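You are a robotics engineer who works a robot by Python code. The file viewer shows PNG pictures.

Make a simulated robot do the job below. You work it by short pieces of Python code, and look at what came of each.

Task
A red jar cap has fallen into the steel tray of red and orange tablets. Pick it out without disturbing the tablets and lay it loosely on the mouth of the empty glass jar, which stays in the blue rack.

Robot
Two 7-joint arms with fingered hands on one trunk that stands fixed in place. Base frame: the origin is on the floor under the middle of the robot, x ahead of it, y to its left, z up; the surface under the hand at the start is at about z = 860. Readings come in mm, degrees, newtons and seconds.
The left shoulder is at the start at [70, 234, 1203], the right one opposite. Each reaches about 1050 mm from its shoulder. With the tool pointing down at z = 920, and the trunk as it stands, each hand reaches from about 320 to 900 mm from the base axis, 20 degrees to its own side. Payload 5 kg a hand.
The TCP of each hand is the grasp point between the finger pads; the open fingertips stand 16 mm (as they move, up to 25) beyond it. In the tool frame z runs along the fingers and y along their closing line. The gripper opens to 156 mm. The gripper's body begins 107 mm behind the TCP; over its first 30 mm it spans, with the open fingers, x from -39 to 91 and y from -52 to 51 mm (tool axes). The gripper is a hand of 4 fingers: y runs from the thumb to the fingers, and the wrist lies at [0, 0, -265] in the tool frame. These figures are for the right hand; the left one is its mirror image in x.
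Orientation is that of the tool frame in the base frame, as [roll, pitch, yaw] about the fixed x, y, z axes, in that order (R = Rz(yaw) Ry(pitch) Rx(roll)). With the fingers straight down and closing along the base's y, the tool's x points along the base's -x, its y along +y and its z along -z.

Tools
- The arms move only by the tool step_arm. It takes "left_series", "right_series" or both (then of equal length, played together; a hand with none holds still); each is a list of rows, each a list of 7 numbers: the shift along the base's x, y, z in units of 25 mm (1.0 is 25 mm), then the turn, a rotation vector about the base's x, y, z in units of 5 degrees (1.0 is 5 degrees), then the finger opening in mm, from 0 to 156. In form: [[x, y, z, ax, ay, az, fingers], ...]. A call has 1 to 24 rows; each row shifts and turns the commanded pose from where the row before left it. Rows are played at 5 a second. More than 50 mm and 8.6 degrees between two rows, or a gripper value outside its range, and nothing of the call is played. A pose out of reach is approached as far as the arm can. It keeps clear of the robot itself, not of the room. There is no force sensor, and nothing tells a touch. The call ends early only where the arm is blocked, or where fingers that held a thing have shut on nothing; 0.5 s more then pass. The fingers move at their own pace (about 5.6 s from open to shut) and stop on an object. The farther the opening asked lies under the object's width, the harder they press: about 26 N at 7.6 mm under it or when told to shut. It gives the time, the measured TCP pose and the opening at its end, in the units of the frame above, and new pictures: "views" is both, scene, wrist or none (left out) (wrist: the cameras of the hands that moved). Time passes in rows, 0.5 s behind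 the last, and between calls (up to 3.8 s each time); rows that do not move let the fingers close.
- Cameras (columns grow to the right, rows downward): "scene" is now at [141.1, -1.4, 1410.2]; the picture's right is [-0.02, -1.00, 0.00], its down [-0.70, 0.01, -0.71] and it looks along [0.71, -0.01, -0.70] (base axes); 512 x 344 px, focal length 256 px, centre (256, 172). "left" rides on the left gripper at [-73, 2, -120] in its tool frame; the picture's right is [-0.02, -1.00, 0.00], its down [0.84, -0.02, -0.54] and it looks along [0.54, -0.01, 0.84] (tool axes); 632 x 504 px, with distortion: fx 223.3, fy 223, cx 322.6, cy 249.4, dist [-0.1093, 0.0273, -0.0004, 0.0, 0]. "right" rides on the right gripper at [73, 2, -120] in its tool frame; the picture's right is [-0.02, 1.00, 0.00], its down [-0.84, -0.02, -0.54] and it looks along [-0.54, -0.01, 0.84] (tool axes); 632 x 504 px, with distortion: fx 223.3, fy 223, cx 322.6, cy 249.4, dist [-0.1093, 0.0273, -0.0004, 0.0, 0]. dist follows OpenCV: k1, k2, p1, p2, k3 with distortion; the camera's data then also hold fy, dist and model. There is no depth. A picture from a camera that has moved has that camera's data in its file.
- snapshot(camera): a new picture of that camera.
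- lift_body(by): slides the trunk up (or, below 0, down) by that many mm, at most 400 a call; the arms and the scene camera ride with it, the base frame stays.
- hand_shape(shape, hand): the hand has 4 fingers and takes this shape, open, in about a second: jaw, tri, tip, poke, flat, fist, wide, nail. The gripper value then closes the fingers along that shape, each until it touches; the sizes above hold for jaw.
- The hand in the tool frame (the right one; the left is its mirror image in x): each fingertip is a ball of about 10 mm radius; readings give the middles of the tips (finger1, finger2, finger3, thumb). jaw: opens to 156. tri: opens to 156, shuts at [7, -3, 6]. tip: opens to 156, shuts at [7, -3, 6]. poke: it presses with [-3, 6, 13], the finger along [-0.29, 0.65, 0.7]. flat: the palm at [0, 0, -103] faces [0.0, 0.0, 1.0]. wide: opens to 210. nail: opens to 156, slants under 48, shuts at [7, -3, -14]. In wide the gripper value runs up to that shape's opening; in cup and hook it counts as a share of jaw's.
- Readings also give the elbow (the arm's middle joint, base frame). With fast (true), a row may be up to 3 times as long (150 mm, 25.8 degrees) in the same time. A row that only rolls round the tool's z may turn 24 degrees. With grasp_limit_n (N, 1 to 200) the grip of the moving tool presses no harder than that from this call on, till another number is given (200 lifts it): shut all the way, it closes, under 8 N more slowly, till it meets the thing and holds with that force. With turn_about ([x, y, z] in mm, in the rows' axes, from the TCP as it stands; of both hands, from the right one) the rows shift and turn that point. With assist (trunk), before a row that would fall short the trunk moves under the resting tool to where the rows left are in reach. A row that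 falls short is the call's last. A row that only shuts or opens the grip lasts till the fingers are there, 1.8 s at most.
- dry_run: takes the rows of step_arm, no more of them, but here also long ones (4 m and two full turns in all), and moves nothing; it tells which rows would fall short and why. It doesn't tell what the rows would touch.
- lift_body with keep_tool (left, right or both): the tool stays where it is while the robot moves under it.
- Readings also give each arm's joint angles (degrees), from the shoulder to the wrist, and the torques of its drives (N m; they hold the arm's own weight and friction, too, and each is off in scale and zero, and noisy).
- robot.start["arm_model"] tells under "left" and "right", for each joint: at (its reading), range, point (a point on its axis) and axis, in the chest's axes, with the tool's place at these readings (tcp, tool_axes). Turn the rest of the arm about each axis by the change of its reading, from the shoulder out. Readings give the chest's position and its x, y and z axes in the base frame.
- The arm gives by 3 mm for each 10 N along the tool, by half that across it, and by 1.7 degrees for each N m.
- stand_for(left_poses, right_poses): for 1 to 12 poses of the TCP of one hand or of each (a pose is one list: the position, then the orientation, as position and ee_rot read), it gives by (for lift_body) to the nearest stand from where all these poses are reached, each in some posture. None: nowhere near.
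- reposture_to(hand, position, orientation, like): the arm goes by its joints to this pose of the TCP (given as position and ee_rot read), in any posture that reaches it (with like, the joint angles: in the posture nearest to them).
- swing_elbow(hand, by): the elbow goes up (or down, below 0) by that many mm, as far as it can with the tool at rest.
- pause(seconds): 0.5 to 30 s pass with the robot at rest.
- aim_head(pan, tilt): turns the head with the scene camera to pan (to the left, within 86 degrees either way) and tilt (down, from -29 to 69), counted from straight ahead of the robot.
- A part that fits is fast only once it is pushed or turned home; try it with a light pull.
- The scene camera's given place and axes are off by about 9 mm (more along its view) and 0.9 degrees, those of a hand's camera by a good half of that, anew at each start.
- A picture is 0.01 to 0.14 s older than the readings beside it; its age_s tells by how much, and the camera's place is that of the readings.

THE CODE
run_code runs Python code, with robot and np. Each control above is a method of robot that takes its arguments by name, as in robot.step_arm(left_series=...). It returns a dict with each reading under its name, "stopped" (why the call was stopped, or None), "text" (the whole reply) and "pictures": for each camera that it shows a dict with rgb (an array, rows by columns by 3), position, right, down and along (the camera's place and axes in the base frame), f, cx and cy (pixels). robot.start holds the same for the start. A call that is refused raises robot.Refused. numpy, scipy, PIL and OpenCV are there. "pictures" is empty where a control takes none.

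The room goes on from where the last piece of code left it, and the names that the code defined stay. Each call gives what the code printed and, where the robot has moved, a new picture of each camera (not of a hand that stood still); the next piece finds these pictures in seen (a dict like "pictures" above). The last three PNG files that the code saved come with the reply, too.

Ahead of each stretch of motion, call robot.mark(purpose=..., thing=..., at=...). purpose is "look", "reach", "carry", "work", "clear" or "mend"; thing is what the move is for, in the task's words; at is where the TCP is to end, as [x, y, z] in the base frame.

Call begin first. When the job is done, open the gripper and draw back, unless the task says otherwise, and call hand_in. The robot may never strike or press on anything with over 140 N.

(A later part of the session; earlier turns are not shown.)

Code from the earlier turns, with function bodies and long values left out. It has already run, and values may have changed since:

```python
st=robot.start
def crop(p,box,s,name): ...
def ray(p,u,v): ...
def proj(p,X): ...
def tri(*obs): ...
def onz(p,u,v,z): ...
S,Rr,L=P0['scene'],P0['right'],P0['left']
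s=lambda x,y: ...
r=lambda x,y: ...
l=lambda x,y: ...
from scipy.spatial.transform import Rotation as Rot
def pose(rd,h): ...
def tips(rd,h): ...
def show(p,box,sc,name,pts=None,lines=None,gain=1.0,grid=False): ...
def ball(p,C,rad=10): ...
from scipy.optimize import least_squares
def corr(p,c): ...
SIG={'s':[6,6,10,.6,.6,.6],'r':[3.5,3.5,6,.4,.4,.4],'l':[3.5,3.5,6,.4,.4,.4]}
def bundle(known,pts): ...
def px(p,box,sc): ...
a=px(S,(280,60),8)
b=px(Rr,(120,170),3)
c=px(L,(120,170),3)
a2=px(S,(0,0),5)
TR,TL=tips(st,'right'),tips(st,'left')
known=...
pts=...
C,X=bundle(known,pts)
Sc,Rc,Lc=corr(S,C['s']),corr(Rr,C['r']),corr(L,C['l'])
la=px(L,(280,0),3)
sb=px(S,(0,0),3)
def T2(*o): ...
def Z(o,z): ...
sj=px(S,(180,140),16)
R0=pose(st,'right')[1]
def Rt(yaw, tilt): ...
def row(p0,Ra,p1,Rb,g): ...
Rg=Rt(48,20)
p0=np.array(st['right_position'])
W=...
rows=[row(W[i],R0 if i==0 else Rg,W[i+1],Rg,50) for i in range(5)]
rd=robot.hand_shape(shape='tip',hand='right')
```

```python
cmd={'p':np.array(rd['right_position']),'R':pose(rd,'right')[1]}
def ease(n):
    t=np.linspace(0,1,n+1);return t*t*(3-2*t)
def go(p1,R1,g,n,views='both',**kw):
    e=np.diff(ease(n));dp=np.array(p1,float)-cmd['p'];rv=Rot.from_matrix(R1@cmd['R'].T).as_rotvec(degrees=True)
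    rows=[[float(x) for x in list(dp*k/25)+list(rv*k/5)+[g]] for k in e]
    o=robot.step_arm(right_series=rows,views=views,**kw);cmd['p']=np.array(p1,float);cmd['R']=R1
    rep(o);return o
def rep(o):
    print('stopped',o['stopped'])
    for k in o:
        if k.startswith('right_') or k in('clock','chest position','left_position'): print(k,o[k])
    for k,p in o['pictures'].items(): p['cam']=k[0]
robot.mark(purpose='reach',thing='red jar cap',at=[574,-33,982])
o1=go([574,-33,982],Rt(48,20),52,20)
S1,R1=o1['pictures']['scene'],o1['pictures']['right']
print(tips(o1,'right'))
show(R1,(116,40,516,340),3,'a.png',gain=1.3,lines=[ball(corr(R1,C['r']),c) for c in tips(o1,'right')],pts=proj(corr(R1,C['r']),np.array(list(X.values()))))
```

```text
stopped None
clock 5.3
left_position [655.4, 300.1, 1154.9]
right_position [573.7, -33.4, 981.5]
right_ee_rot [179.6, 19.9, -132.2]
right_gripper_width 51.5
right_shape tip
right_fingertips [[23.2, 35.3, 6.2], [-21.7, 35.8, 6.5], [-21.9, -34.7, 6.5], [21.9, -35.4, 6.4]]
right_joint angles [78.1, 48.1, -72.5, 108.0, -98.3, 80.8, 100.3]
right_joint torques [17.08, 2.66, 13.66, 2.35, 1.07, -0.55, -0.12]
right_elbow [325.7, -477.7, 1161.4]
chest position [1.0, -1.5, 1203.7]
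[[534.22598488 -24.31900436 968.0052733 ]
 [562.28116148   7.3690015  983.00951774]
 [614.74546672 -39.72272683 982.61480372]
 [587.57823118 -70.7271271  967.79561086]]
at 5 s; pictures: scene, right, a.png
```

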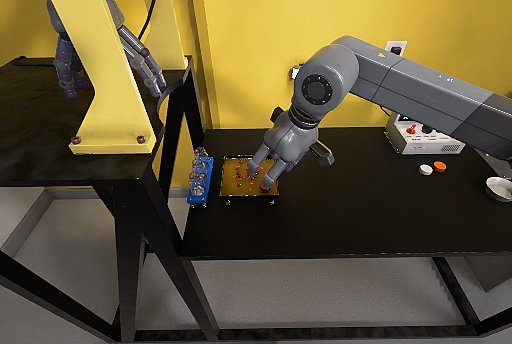

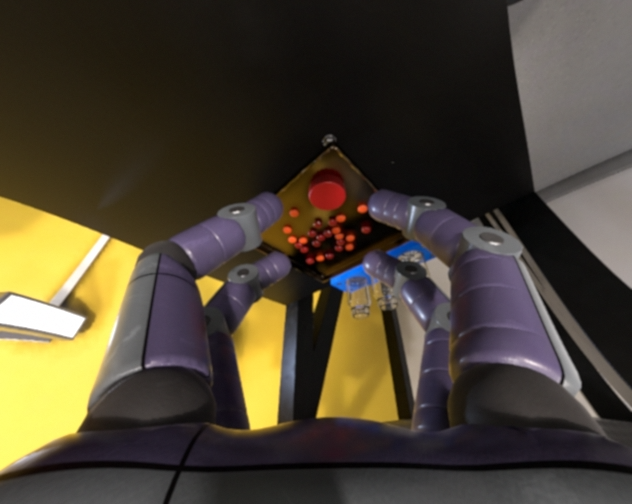

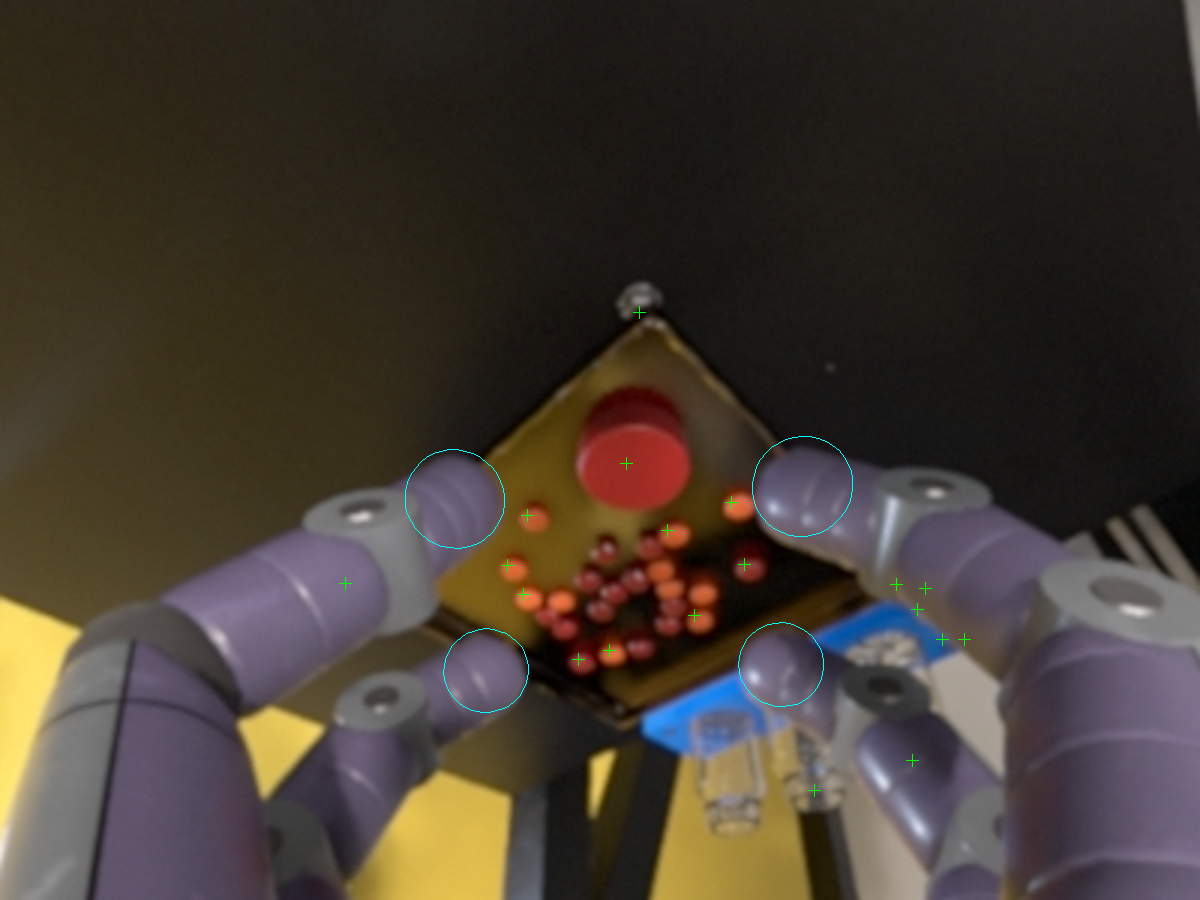

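```python
show(R1,(265,125,385,225),10,'a.png',gain=1.5)
show(R1,(275,195,385,290),10,'b.png',gain=1.5)
show(R1,(320,250,420,330),12,'c.png',gain=1.0)
```

```text
at 5 s; pictures: a.png, b.png, c.png
```

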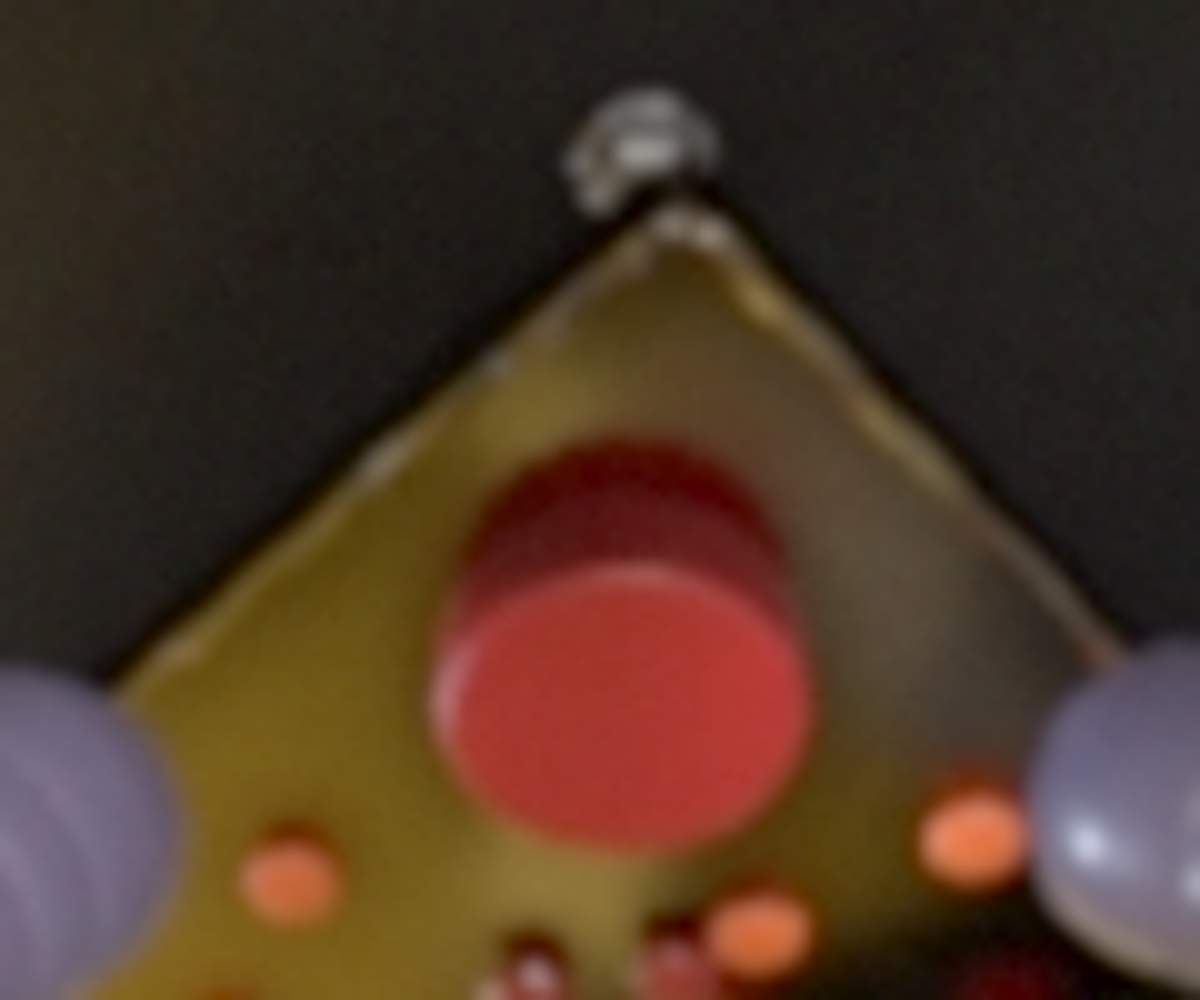

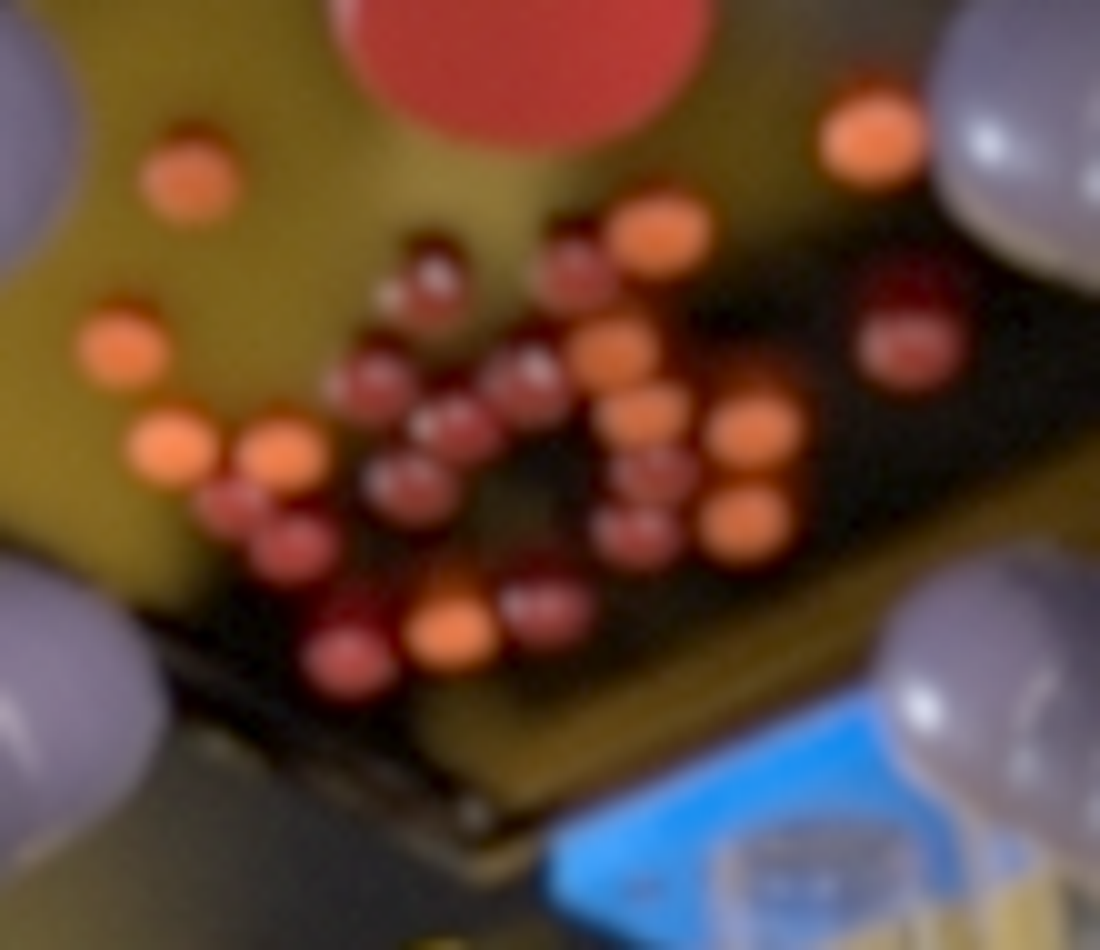

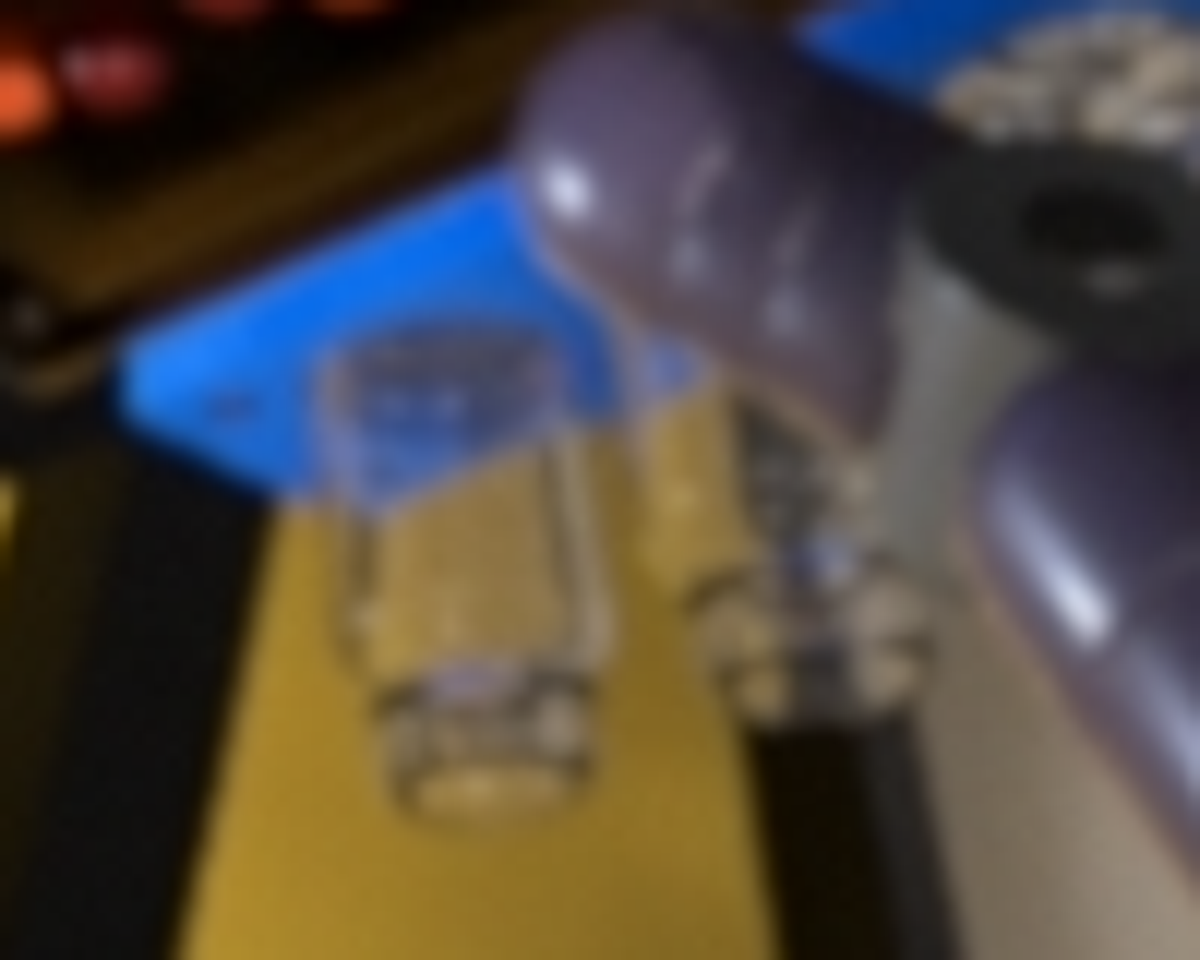

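```python
def bundle(known,pts,verbose=True):
    views=[]
    for o in [k[0] for k in known]+[o for n in pts for o in pts[n]]:
        if not any(o[0] is v for v in views): views.append(o[0])
    nv=len(views);off=18+6*nv
    names=list(pts);x0=np.r_[np.zeros(off),np.concatenate([T2(*[o[:3] for o in pts[n]])[0] for n in names])]
    for i,k in enumerate('srl'): x0[6*i:6*i+6]=C[k]
    def cams(x):
        Cc={k:x[6*i:6*i+6] for i,k in enumerate('srl')}
        return Cc,{id(v):corr(v,Cc[v['cam']]+x[18+6*j:24+6*j]) for j,v in enumerate(views)}
    def res(x):
        Cc,cc=cams(x)
        out=[Cc[k]/SIG[k] for k in 'srl']+[(x[18:off].reshape(-1,6)/[.4,.4,.4,.08,.08,.08]).ravel()]
        for (p,u,v),Xk,sg in known: out.append((proj(cc[id(p)],Xk)[0]-[u,v])/sg)
        for i,n in enumerate(names):
            for o in pts[n]:
                p,u,v=o[:3];out.append((proj(cc[id(p)],x[off+3*i:off+3+3*i])[0]-[u,v])/(o[3] if len(o)>3 else .4))
        return np.concatenate(out)
    so=least_squares(res,x0,loss='soft_l1',f_scale=2);x=so.x
    sd=np.sqrt(np.diag(np.linalg.inv(so.jac.T@so.jac)));Cc,cc=cams(x)
    for v in views: v['c']=cc[id(v)]
    for i,k in enumerate('srl'): print(k,Cc[k].round(2),sd[6*i:6*i+6].round(2))
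    Xn={n:x[off+3*i:off+3+3*i] for i,n in enumerate(names)}
    for i,n in enumerate(names): print(n,Xn[n].round(1),sd[off+3*i:off+3+3*i].round(1),[round(float(np.linalg.norm(proj(o[0]['c'],Xn[n])[0]-o[1:3])),1) for o in pts[n]])
    print('known',[(proj(p['c'],Xk)[0]-[u,v]).round(1).tolist() for (p,u,v),Xk,sg in known])
    return Cc,Xn
ra=px(R1,(265,125),10);rb=px(R1,(275,195),10);rc=px(R1,(320,250),12);r3=px(R1,(116,40),3)
for n,o in {'cap':ra(622,712),'t1':rb(189,183),'t2':rb(123,351),'t3':rb(874,140),'t4':rb(660,236),'t5':rb(171,449),'t6':rb(910,347),'t7':rb(348,659),'t8':rb(452,633),'t9':rb(745,521),'trayNR':ra(685,215)+(1,)}.items(): pts[n].append(o)
pts['t10']=[s(660,303),r(261,419),l(516,310),rb(283,456)]
pts['t11']=[r(262,324),l(503,433),rb(422,295)]
pts['t12']=[r(299,282),rb(575,275)]
pts['trayFL']=[s(437,205)+(1.2,),rb(485,870)+(1.2,)]
pts['j3']=[sj(308,165)+(1,),rc(490,783)+(1,)]
pts['j2'].append(rc(822,682)+(1,))
pts['rackFR']=[sj(528,270)+(1,),rc(120,412)+(1,)]
pts['boltFR']=[sj(483,312)+(.6,),rc(235,405)+(.6,)]
T1=tips(o1,'right')
known+=[(r3(801,494),T1[0],1.5),(r3(781,670),T1[1],1.5),(r3(486,674),T1[2],1.5),(r3(455,502),T1[3],1.5)]
C,X=bundle(known,pts)
def circ(c,rad,dz=0,n=60):
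    t=np.linspace(0,2*np.pi,n);return np.c_[c[0]+rad*np.cos(t),c[1]+rad*np.sin(t),np.full(n,c[2]+dz)]
cp=X['cap']
print([onz(R1['c'],*ra(*q)[1:],cp[2]) for q in [(430,710),(813,700),(620,562),(622,855)]])
zr=X['trayNR'][2]
print('rim',[onz(R1['c'],*ra(*q)[1:],zr) for q in [(170,652),(380,462),(550,320),(760,305),(885,428),(1100,650)]])
show(R1,(265,125,385,225),10,'a.png',gain=1.5,lines=[proj(R1['c'],circ(cp,17,dz)) for dz in(0,-10,-20)])
show(L,(465,190,515,235),20,'b.png',gain=.8,lines=[proj(L['c'],circ(cp,17,dz)) for dz in(0,-10)])
show(S,(245,170,290,205),20,'c.png',gain=1.5,lines=[proj(S['c'],circ(cp,17,dz)) for dz in(0,-10)])
```

```text
s [-7.03  0.97 -0.22 -1.08 -0.65  0.04] [4.03 3.35 1.95 0.31 0.34 0.19]
r [-0.83  0.69 -1.63  0.27  0.49 -0.03] [0.82 0.79 0.77 0.23 0.21 0.17]
l [ 3.44 -7.13 -4.59 -0.12  0.29  0.45] [1.22 1.22 1.24 0.29 0.22 0.24]
cap [585.  -17.3 911.8] [0.8 0.8 1.3] [0.1, 0.3, 0.3, 0.1]
t1 [628.5 -19.6 903.9] [0.9 0.8 1.3] [0.2, 0.1, 0.1, 0.0]
t2 [653.2  -8.1 903.9] [1.  0.9 1.3] [0.1, 0.3, 0.1, 0.2]
t3 [574.3  23.7 904.4] [0.8 1.2 1.6] [0.1, 0.1, 0.1]
t4 [598.5  19.2 904.5] [1.  1.2 1.6] [0.1, 0.1, 0.1]
t5 [662.4   7.  903.7] [1.  0.9 1.2] [0.2, 0.1, 0.1, 0.0]
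t6 [589.   51.8 904.8] [0.9 1.3 1.5] [0.1, 0.1, 0.1]
t7 [677.7  51.2 904.6] [1.  1.  1.2] [0.1, 0.1, 0.1]
t8 [664.5  57.1 903.8] [1.  1.  1.2] [0.2, 0.1, 0.0]
t9 [622.5  64.8 903.7] [0.9 1.  1.1] [0.2, 0.2, 0.2]
trayFR [699.1 -48.4 909.3] [1.8 1.7 2.5] [0.5, 0.2, 0.1]
trayNR [550.8 -48.1 908.7] [1.6 2.  4.6] [1.1, 0.6, 0.3]
trayNL [550.4  98.  909.2] [1.8 1.9 2.5] [0.6, 0.9, 0.4]
rackNR [547.7 133.3 891.7] [2.7 4.2 5.1] [0.2, 0.2]
rackNL [548.8 184.2 892.4] [1.6 3.1 3.1] [0.2, 0.1]
boltR [556.5 145.2 891.5] [1.  1.6 1.7] [0.2, 0.1]
boltL [556.5 175.5 892.4] [1.1 1.7 1.7] [0.1, 0.0]
j1 [582.6 160.9 951.1] [2.3 4.3 3.9] [0.4, 0.2]
j2 [631.9 161.4 950.3] [2.4 4.  2.7] [0.9, 0.4, 0.4]
t10 [653.6  16.8 904.1] [1.  0.9 1.2] [0.1, 0.2, 0.1, 0.0]
t11 [622.2   8.3 904.7] [0.9 0.9 1.3] [0.2, 0.1, 0.2]
t12 [608.8  17.4 904.3] [1.4 1.9 2.6] [0.2, 0.1]
trayFL [697.4  98.3 910.4] [4.7 4.2 4.2] [0.6, 0.3]
j3 [680.7 163.2 948.7] [3.1 3.5 2.6] [0.1, 0.0]
rackFR [717.3 136.8 891.3] [4.3 3.9 3.9] [0.2, 0.1]
boltFR [702.  143.1 893.8] [2.6 2.5 2.5] [0.0, 0.0]
known [[-0.4, -0.5], [0.1, 0.1], [0.4, 0.2], [0.0, -0.6], [-0.8, -0.4], [-0.8, 0.9], [-0.0, 0.6], [0.1, 0.8], [0.9, -0.0], [-0.7, -0.2], [0.4, -0.9], [-0.1, -1.7], [0.3, -0.6], [0.8, 0.1], [0.3, -0.2], [-0.5, -0.4], [0.6, -0.8], [0.1, -0.5], [0.6, 0.1], [0.9, 0.5]]
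[array([597.4, -29.5, 911.8]), array([571.7,  -6.5, 911.8]), array([574.3, -29.5, 911.8]), array([596.8,  -4.4, 911.8])]
rim [array([611.1, -48.7, 908.7]), array([583.4, -49. , 908.7]), array([564.3, -48.6, 908.7]), array([551.4, -38.2, 908.7]), array([550.9, -22.6, 908.7]), array([550.4,   8.9, 908.7])]
at 5 s; pictures: a.png, b.png, c.png
```

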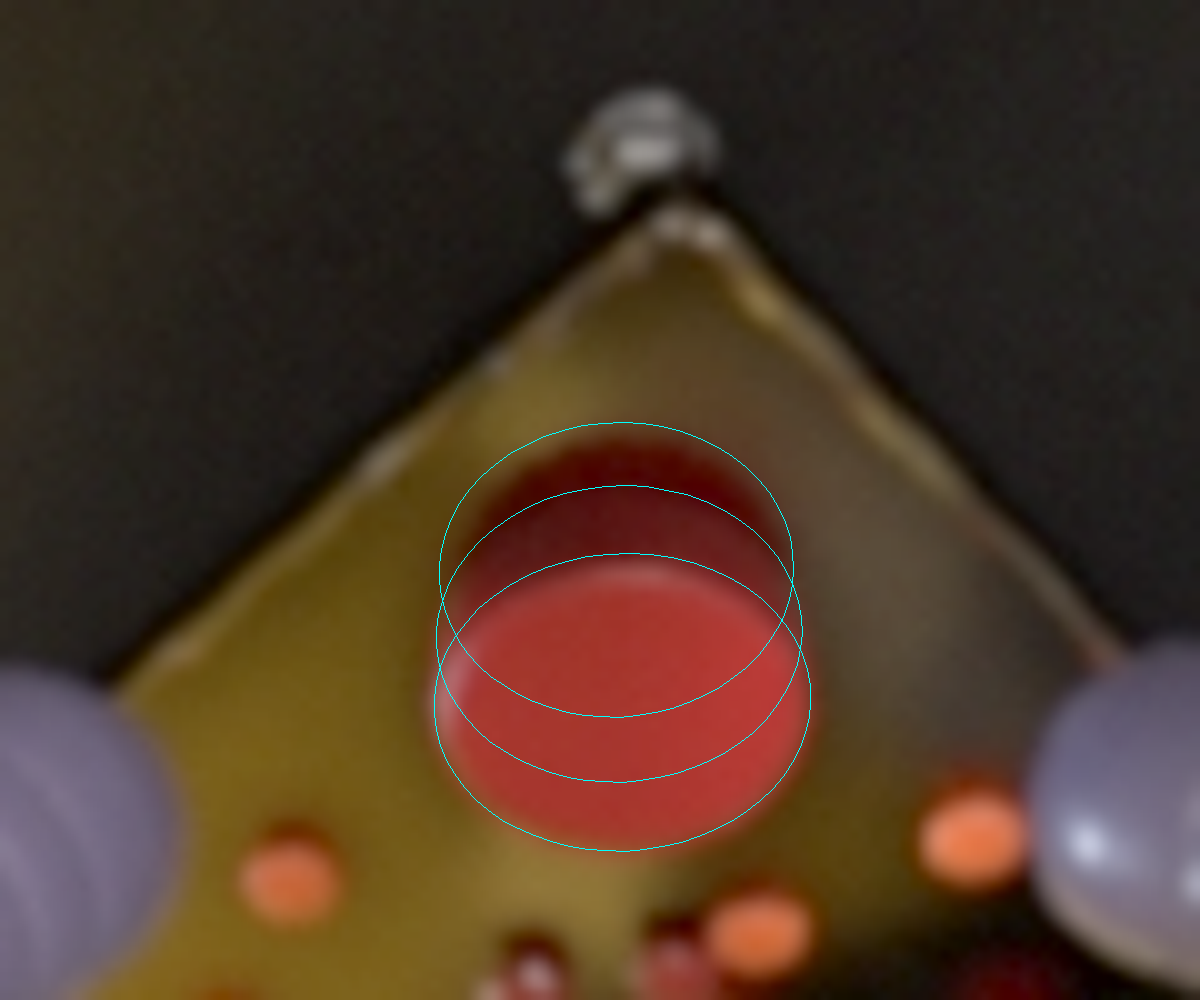

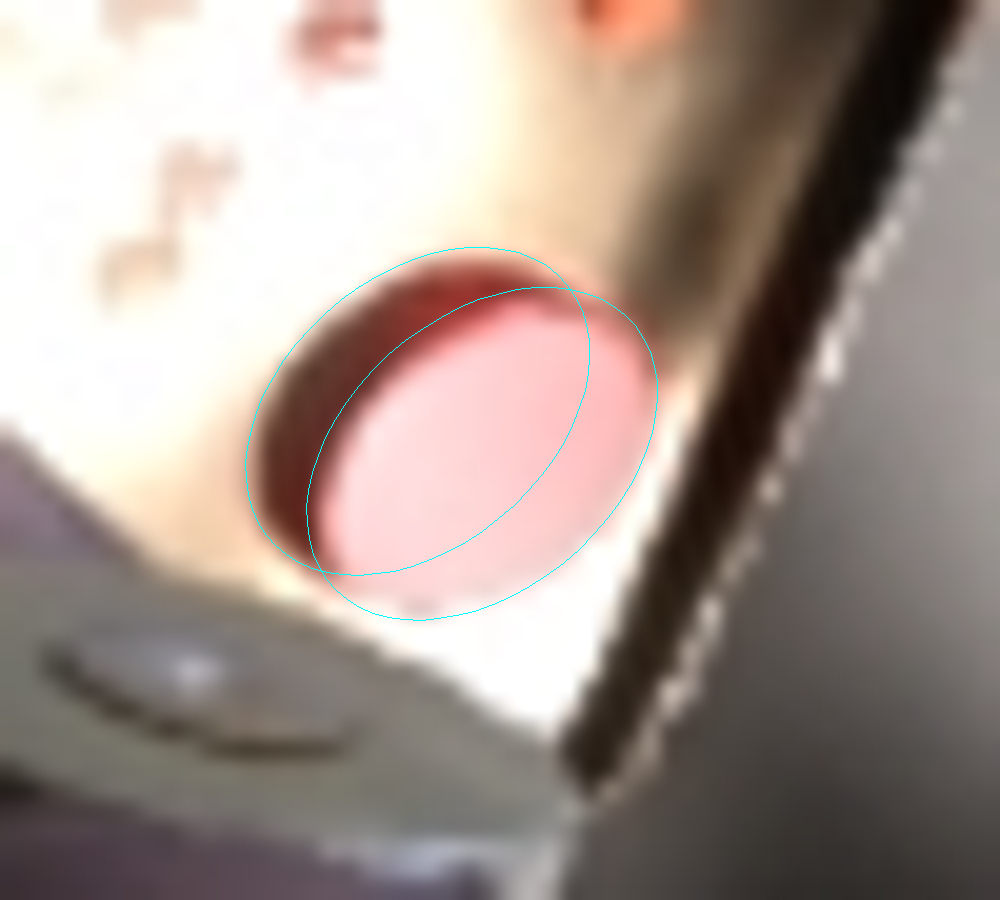

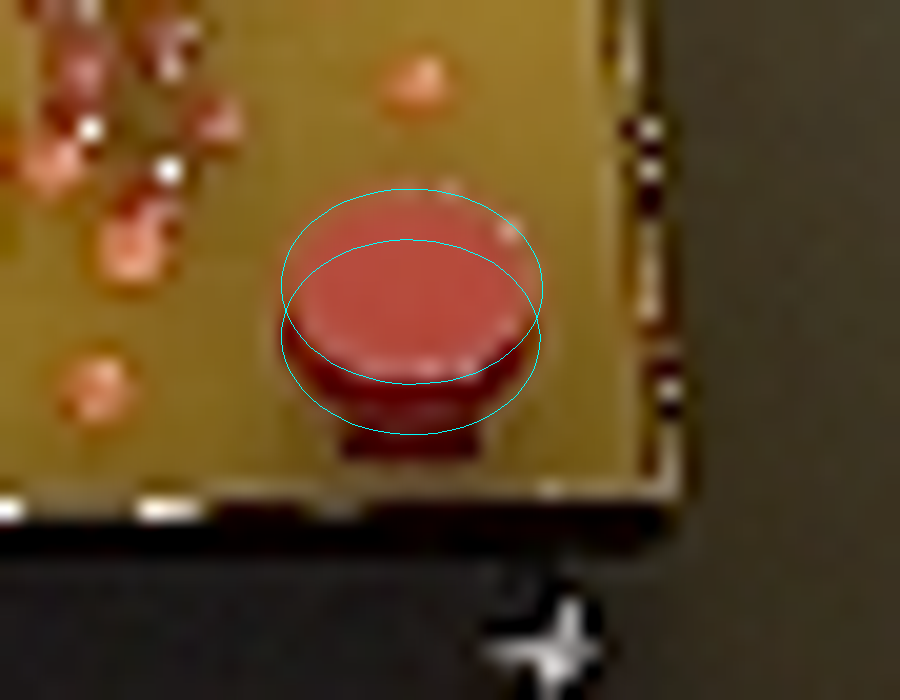

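```python
Rg=Rt(48.5,25);PM=np.array([22.2,0,6.2])
tg=np.array([585,-17.3,926])-Rg@PM;print(tg)
robot.mark(purpose='reach',thing='red jar cap',at=[float(v) for v in tg-[0,0,14]])
o2=go(tg,Rg,40,10)
S2,R2=o2['pictures']['scene'],o2['pictures']['right']
T2t=tips(o2,'right');print(T2t,(T2t[0]+T2t[3])/2)
R2['c']=corr(R2,C['r'])
show(R2,(245,140,405,300),7,'a.png',gain=1.4,lines=[ball(R2['c'],c) for c in T2t]+[proj(R2['c'],circ(cp,16.8,dz)) for dz in(0,-10)],pts=proj(R2['c'],np.array(list(X.values()))))
S2['c']=corr(S2,C['s'])
show(S2,(215,140,305,210),12,'b.png',gain=1.4,lines=[ball(S2['c'],c) for c in T2t])
```

```text
[596.59571809  -4.19342494 941.00123369]
stopped None
clock 7.6
left_position [655.4, 300.5, 1154.8]
right_position [597.1, -4.1, 941.1]
right_ee_rot [179.9, 24.7, -131.7]
right_gripper_width 40.6
right_shape tip
right_fingertips [[21.8, 29.9, 5.7], [-21.9, 29.9, 5.6], [-22.4, -30.5, 5.8], [21.8, -29.1, 5.8]]
right_joint angles [74.2, 45.6, -74.1, 105.7, -103.5, 72.9, 99.9]
right_joint torques [17.91, 2.36, 13.55, 3.61, 0.99, -0.73, -0.03]
right_elbow [329.1, -461.9, 1137.5]
chest position [1.0, -1.1, 1203.7]
[[563.16288422   2.7715391  926.85941985]
 [589.54606418  32.38310877 945.21106166]
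 [635.029764    -7.3620589  945.14252087]
 [607.27076191 -36.41354889 926.67501611]] [585.21682306 -16.8210049  926.76721798]
at 8 s; pictures: scene, right, a.png, b.png
```

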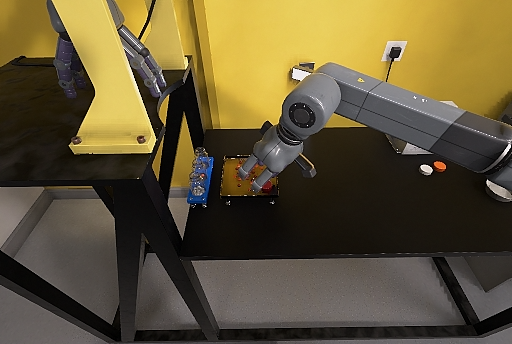

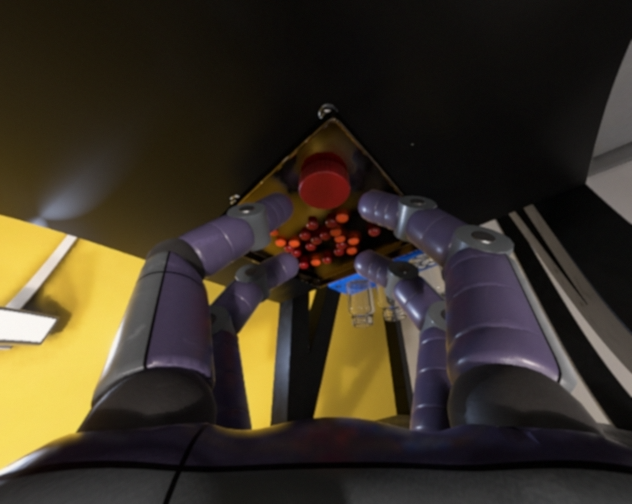

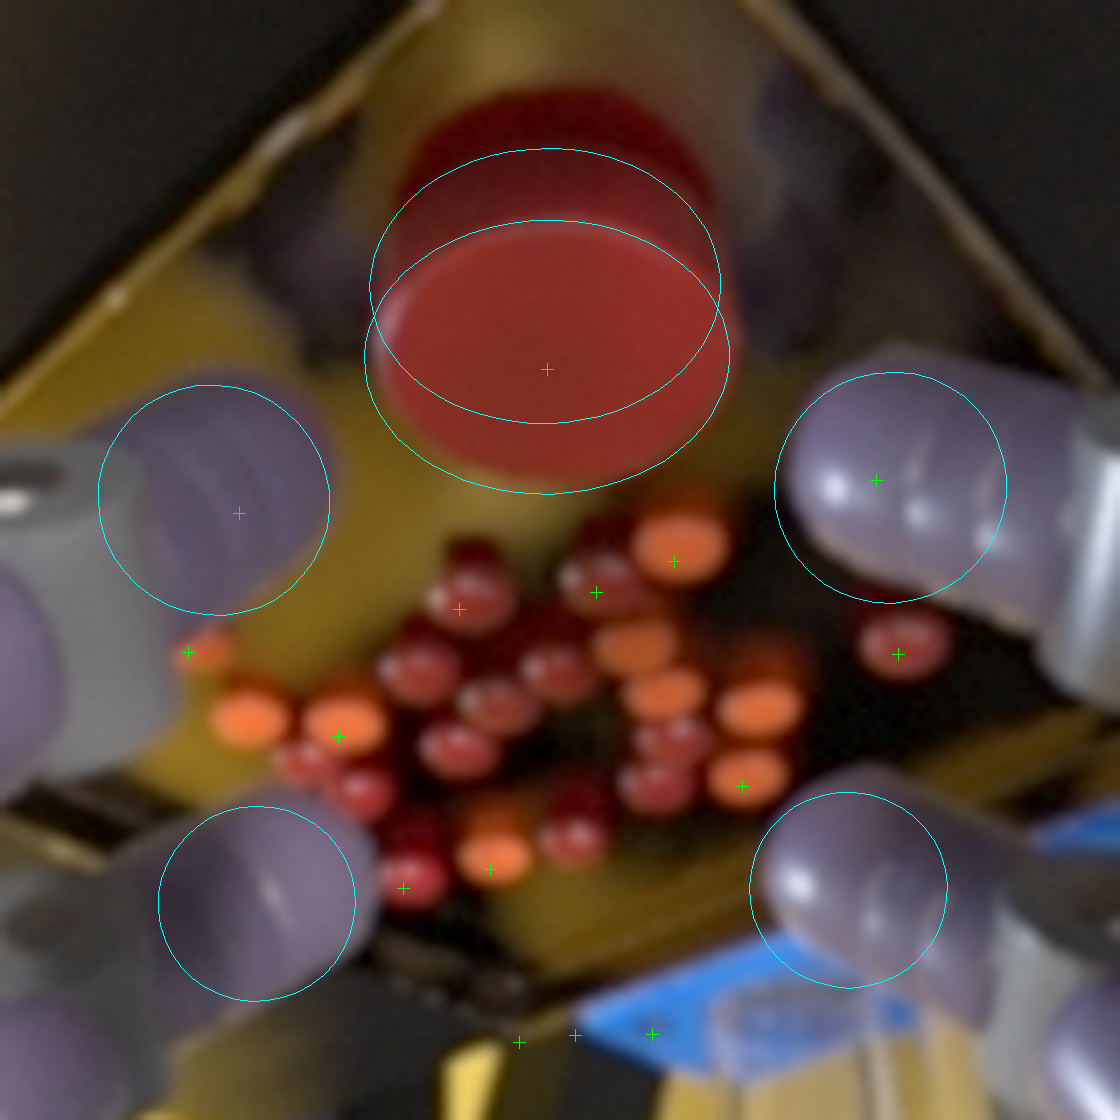

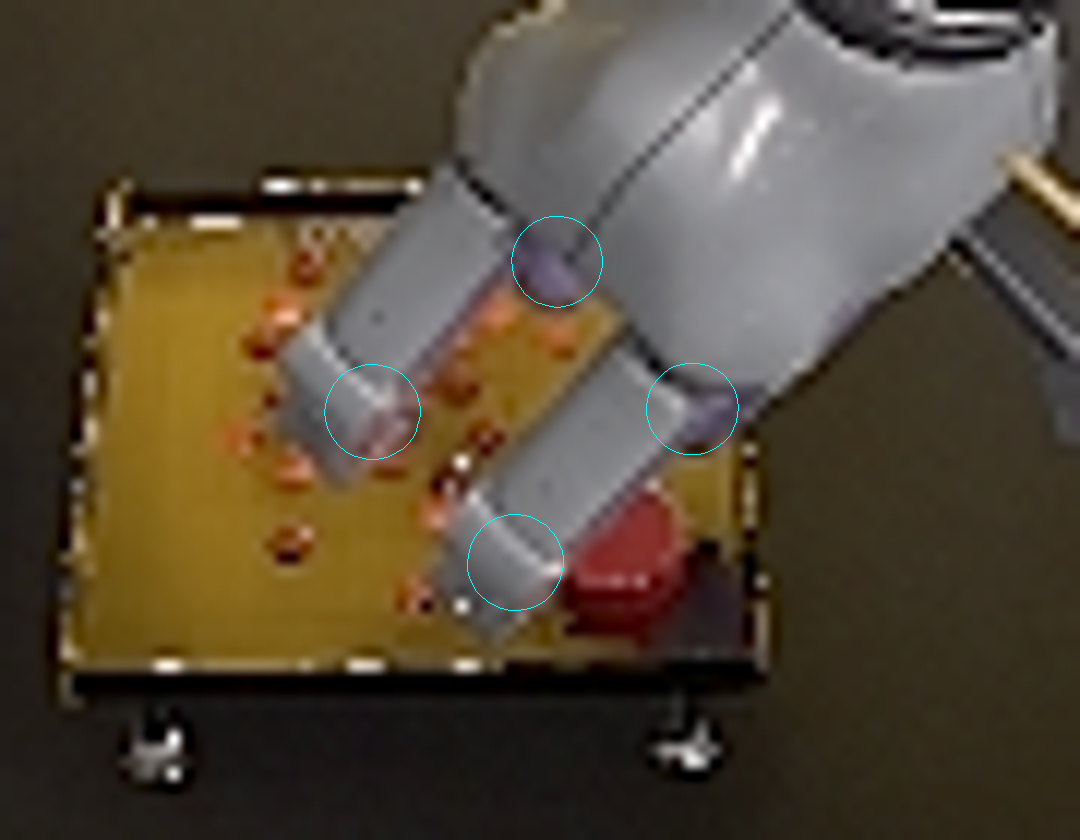

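```python
for o,p in [(st,Rr),(o1,R1),(o2,R2)]:
    t,R=pose(o,'right');print((R.T@(p['position']-t)).round(2),(R.T@p['right']).round(4),(R.T@p['along']).round(4))
def fk(o,h='right'):
    m=st['arm_model'][h];dq=np.array(o[h+'_joint angles'])-m['at']
    t=np.array(m['tcp']);R=np.array(m['tool_axes']).T
    for i in range(6,-1,-1):
        Q=Rot.from_rotvec(np.array(m['axis'][i])*np.radians(dq[i])).as_matrix();P=np.array(m['point'][i]);t=P+Q@(t-P);R=Q@R
    A=np.array(o['chest axes']).T
    return np.array(o['chest position'])+A@t,A@R
for o,p in [(st,Rr),(o1,R1),(o2,R2)]:
    t,R=fk(o);print('fk',t.round(1),Rot.from_matrix(R).as_euler('xyz',degrees=True).round(2),(R.T@(p['position']-t)).round(2),(R.T@p['right']).round(4),(R.T@p['along']).round(4))
print({k:v for k,v in seen['right'].items() if k!='rgb'});print({k:v for k,v in R2.items() if k not in('rgb','c')})
show(seen['right'],(245,140,405,300),7,'a.png',gain=1.4)
show(R2,(320,260,420,340),12,'b.png')
```

```text
[  72.8   -0.5 -118.5] [-0.0251  0.9997  0.0026] [-0.5456 -0.0159  0.8378]
[  72.95   -0.45 -120.64] [-0.0236  0.9997  0.0025] [-0.547  -0.0151  0.837 ]
[  74.21    0.82 -119.77] [-2.300e-02  9.998e-01 -1.000e-04] [-0.5417 -0.0124  0.8404]
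fk [ 584.6 -173.9 1104.4] [-1.7994e+02 -8.0000e-02  1.7998e+02] [  73.38    1.76 -118.47] [-0.0248  0.9997  0.0015] [-0.5467 -0.0148  0.8371]
fk [574.8 -35.  982.3] [ 179.73   20.03 -132.16] [  72.49    1.23 -119.84] [-2.420e-02  9.997e-01  6.000e-04] [-0.545  -0.0137  0.8383]
fk [597.4  -5.8 941.6] [ 179.92   24.61 -131.59] [  73.67    2.37 -118.8 ] [-2.480e-02  9.997e-01  4.000e-04] [-0.543  -0.0138  0.8396]
{'position': array([ 518.5,  -91.4, 1018.9]), 'right': array([-0.7331,  0.6801,  0.0113]), 'down': array([0.3723, 0.3873, 0.8434]), 'along': array([ 0.5692,  0.6224, -0.5372]), 'f': 223.3, 'cx': 322.6, 'cy': 249.4, 'fy': 223.0, 'dist': array([-0.1093,  0.0273, -0.0004,  0.    ,  0.    ]), 'model': 'radial', 'age_s': 0.036}
{'position': array([ 518.5,  -91.4, 1018.9]), 'right': array([-0.7331,  0.6801,  0.0113]), 'down': array([0.3723, 0.3873, 0.8434]), 'along': array([ 0.5692,  0.6224, -0.5372]), 'f': 223.3, 'cx': 322.6, 'cy': 249.4, 'fy': 223.0, 'dist': array([-0.1093,  0.0273, -0.0004,  0.    ,  0.    ]), 'model': 'radial', 'age_s': 0.036, 'cam': 'r'}
at 8 s; pictures: a.png, b.png
```

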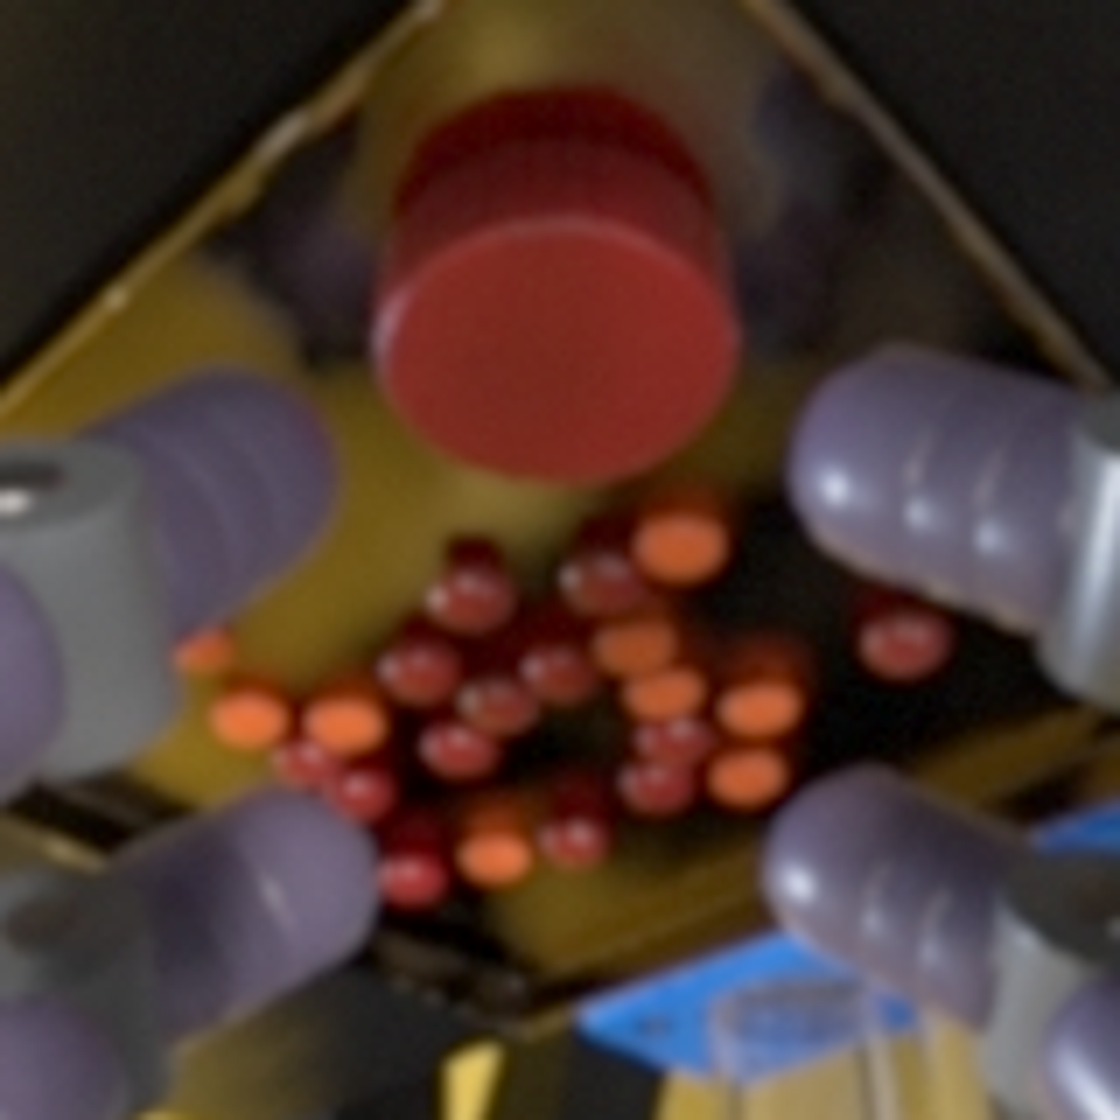

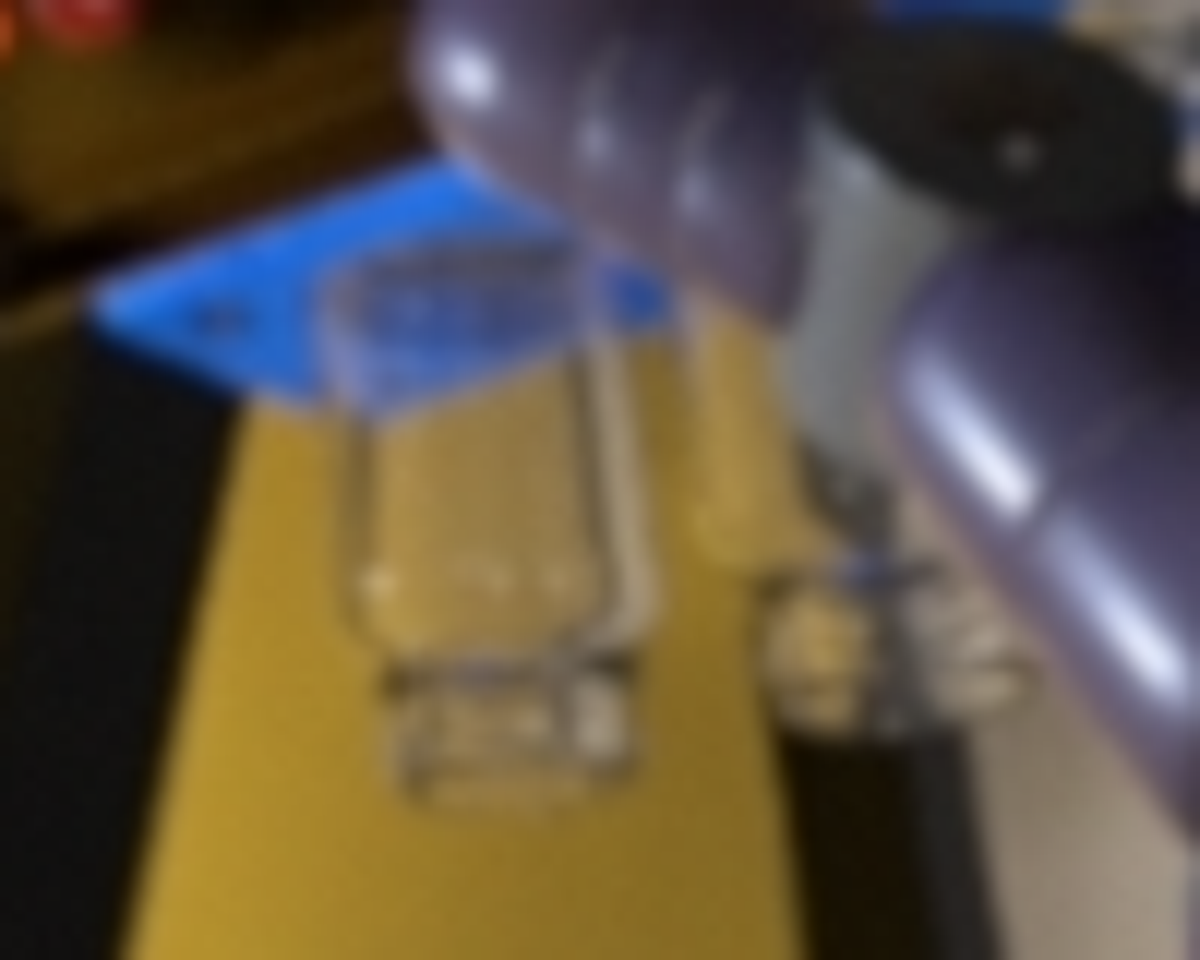

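```python
Mp=np.array([73.3,0,-119.6]);ax=np.array([-.5448,-.0143,.8384]);rx=np.array([-.0241,.9997,.0013]);ax/=np.linalg.norm(ax);rx-=ax*(rx@ax);rx/=np.linalg.norm(rx);dx=np.cross(ax,rx)
def tie(o,p):
    t,R=pose(o,'right');R=Rot.from_matrix([R,fk(o)[1]]).mean().as_matrix()
    p['position']=t+R@Mp;p['right']=R@rx;p['along']=R@ax;p['down']=R@dx;p['cam']='r';p['c']=corr(p,C['r'])
for o,p in [(st,Rr),(o1,R1),(o2,R2)]: tie(o,p)
q=px(R2,(245,140),7);qj=px(R2,(320,260),12)
for n,o in {'cap':q(557,360),'t4':q(682,550),'t5':q(248,722),'t6':q(904,647),'t7':q(412,879),'t8':q(494,859),'t9':q(747,778),'t10':q(345,725),'t11':q(470,599),'t12':q(603,583),'j3':qj(520,785)+(.7,),'rackFR':qj(88,312)+(.7,),'boltFR':qj(222,322)+(.5,),'trayFL':q(520,1035)+(1,)}.items(): pts[n].append(o)
# centre of a circle in perspective lies a little beyond the ellipse's centre
pts['cap'][3]=ra(622,716)
known+=[(q(897,472),T2t[0],1.5),(q(856,872),T2t[1],1.5),(q(282,887),T2t[2],1.5),(q(228,483),T2t[3],1.5)]
C,X=bundle(known,pts);cp=X['cap']
show(R2,(245,140,405,300),7,'a.png',gain=1.4,lines=[ball(R2['c'],c) for c in T2t]+[proj(R2['c'],circ(cp,16.8,dz)) for dz in(0,-10)]+[ball(R2['c'],c-[0,0,14.5]) for c in T2t[[0,3]]])
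```

```text
s [-6.91  2.19  0.43 -0.93 -0.67  0.07] [3.98 3.23 1.91 0.29 0.34 0.18]
r [-0.75  0.48 -1.61 -0.02  0.32 -0.04] [0.68 0.67 0.73 0.2  0.18 0.16]
l [ 3.52 -6.89 -4.68 -0.    0.28  0.45] [1.2  1.19 1.24 0.28 0.21 0.23]
cap [585.6 -17.  912. ] [0.7 0.8 1.1] [0.2, 0.3, 0.4, 0.1, 0.0]
t1 [629.2 -19.4 903.9] [0.9 0.8 1.1] [0.2, 0.1, 0.1, 0.0]
t2 [653.8  -7.9 904. ] [0.9 0.8 1.1] [0.1, 0.3, 0.1, 0.2]
t3 [574.8  23.8 904.6] [0.8 1.2 1.5] [0.1, 0.1, 0.1]
t4 [599.1  19.3 904.6] [0.9 1.1 1.3] [0.1, 0.0, 0.1, 0.1]
t5 [663.    7.3 904. ] [0.9 0.8 1. ] [0.3, 0.0, 0.1, 0.1, 0.2]
t6 [589.7  51.6 905.3] [0.8 1.2 1.2] [0.1, 0.2, 0.2, 0.2]
t7 [678.3  51.4 904.9] [0.9 0.9 0.9] [0.2, 0.0, 0.3, 0.2]
t8 [665.4  57.1 904. ] [0.9 0.9 0.9] [0.2, 0.1, 0.1, 0.2]
t9 [623.4  64.9 903.9] [0.8 0.9 0.9] [0.2, 0.1, 0.3, 0.2]
trayFR [699.8 -48.3 909.6] [1.7 1.6 2.4] [0.5, 0.3, 0.1]
trayNR [551.2 -47.9 909. ] [1.6 2.  4.6] [1.0, 0.7, 0.4]
trayNL [551.   98.1 909.2] [1.8 1.9 2.5] [0.5, 0.8, 0.3]
rackNR [548.3 133.3 891.9] [2.7 4.2 5.1] [0.2, 0.2]
rackNL [549.5 184.1 892.5] [1.5 3.1 3. ] [0.2, 0.1]
boltR [557.1 145.2 891.6] [0.9 1.5 1.6] [0.2, 0.1]
boltL [557.1 175.5 892.5] [1.  1.6 1.6] [0.1, 0.1]
j1 [583.1 160.9 951.5] [2.2 4.3 3.8] [0.4, 0.2]
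j2 [632.7 161.4 950.7] [2.4 4.  2.6] [0.9, 0.6, 0.5]
t10 [654.3  16.9 904.2] [0.9 0.8 1. ] [0.2, 0.2, 0.2, 0.1, 0.1]
t11 [622.8   8.6 904.8] [0.8 0.8 1. ] [0.1, 0.1, 0.3, 0.2]
t12 [609.4  17.3 904.8] [1.2 1.5 1.7] [0.1, 0.2, 0.1]
trayFL [698.9  98.3 910.8] [4.  4.  2.9] [0.4, 0.6, 0.2]
j3 [680.7 162.4 950.3] [2.4 3.2 1.6] [0.3, 0.5, 0.2]
rackFR [719.7 137.5 890.4] [3.5 3.7 2.7] [0.2, 0.6, 0.2]
boltFR [703.4 143.1 894.5] [2.1 2.4 1.8] [0.2, 0.2, 0.2]
known [[-0.3, -0.5], [0.2, 0.2], [0.5, 0.2], [0.2, -0.6], [-2.0, -0.6], [-1.8, 0.4], [0.5, -0.0], [0.7, 0.5], [1.0, 0.1], [-0.7, -0.1], [0.3, -0.7], [-0.3, -1.6], [0.3, -0.4], [0.7, 0.2], [0.2, -0.1], [-0.6, -0.2], [1.0, -0.9], [0.5, -0.4], [0.5, 0.2], [0.6, 0.5], [0.9, 0.1], [0.5, 0.6], [-2.0, 0.3], [-0.2, 0.3]]
at 8 s; pictures: a.png
```

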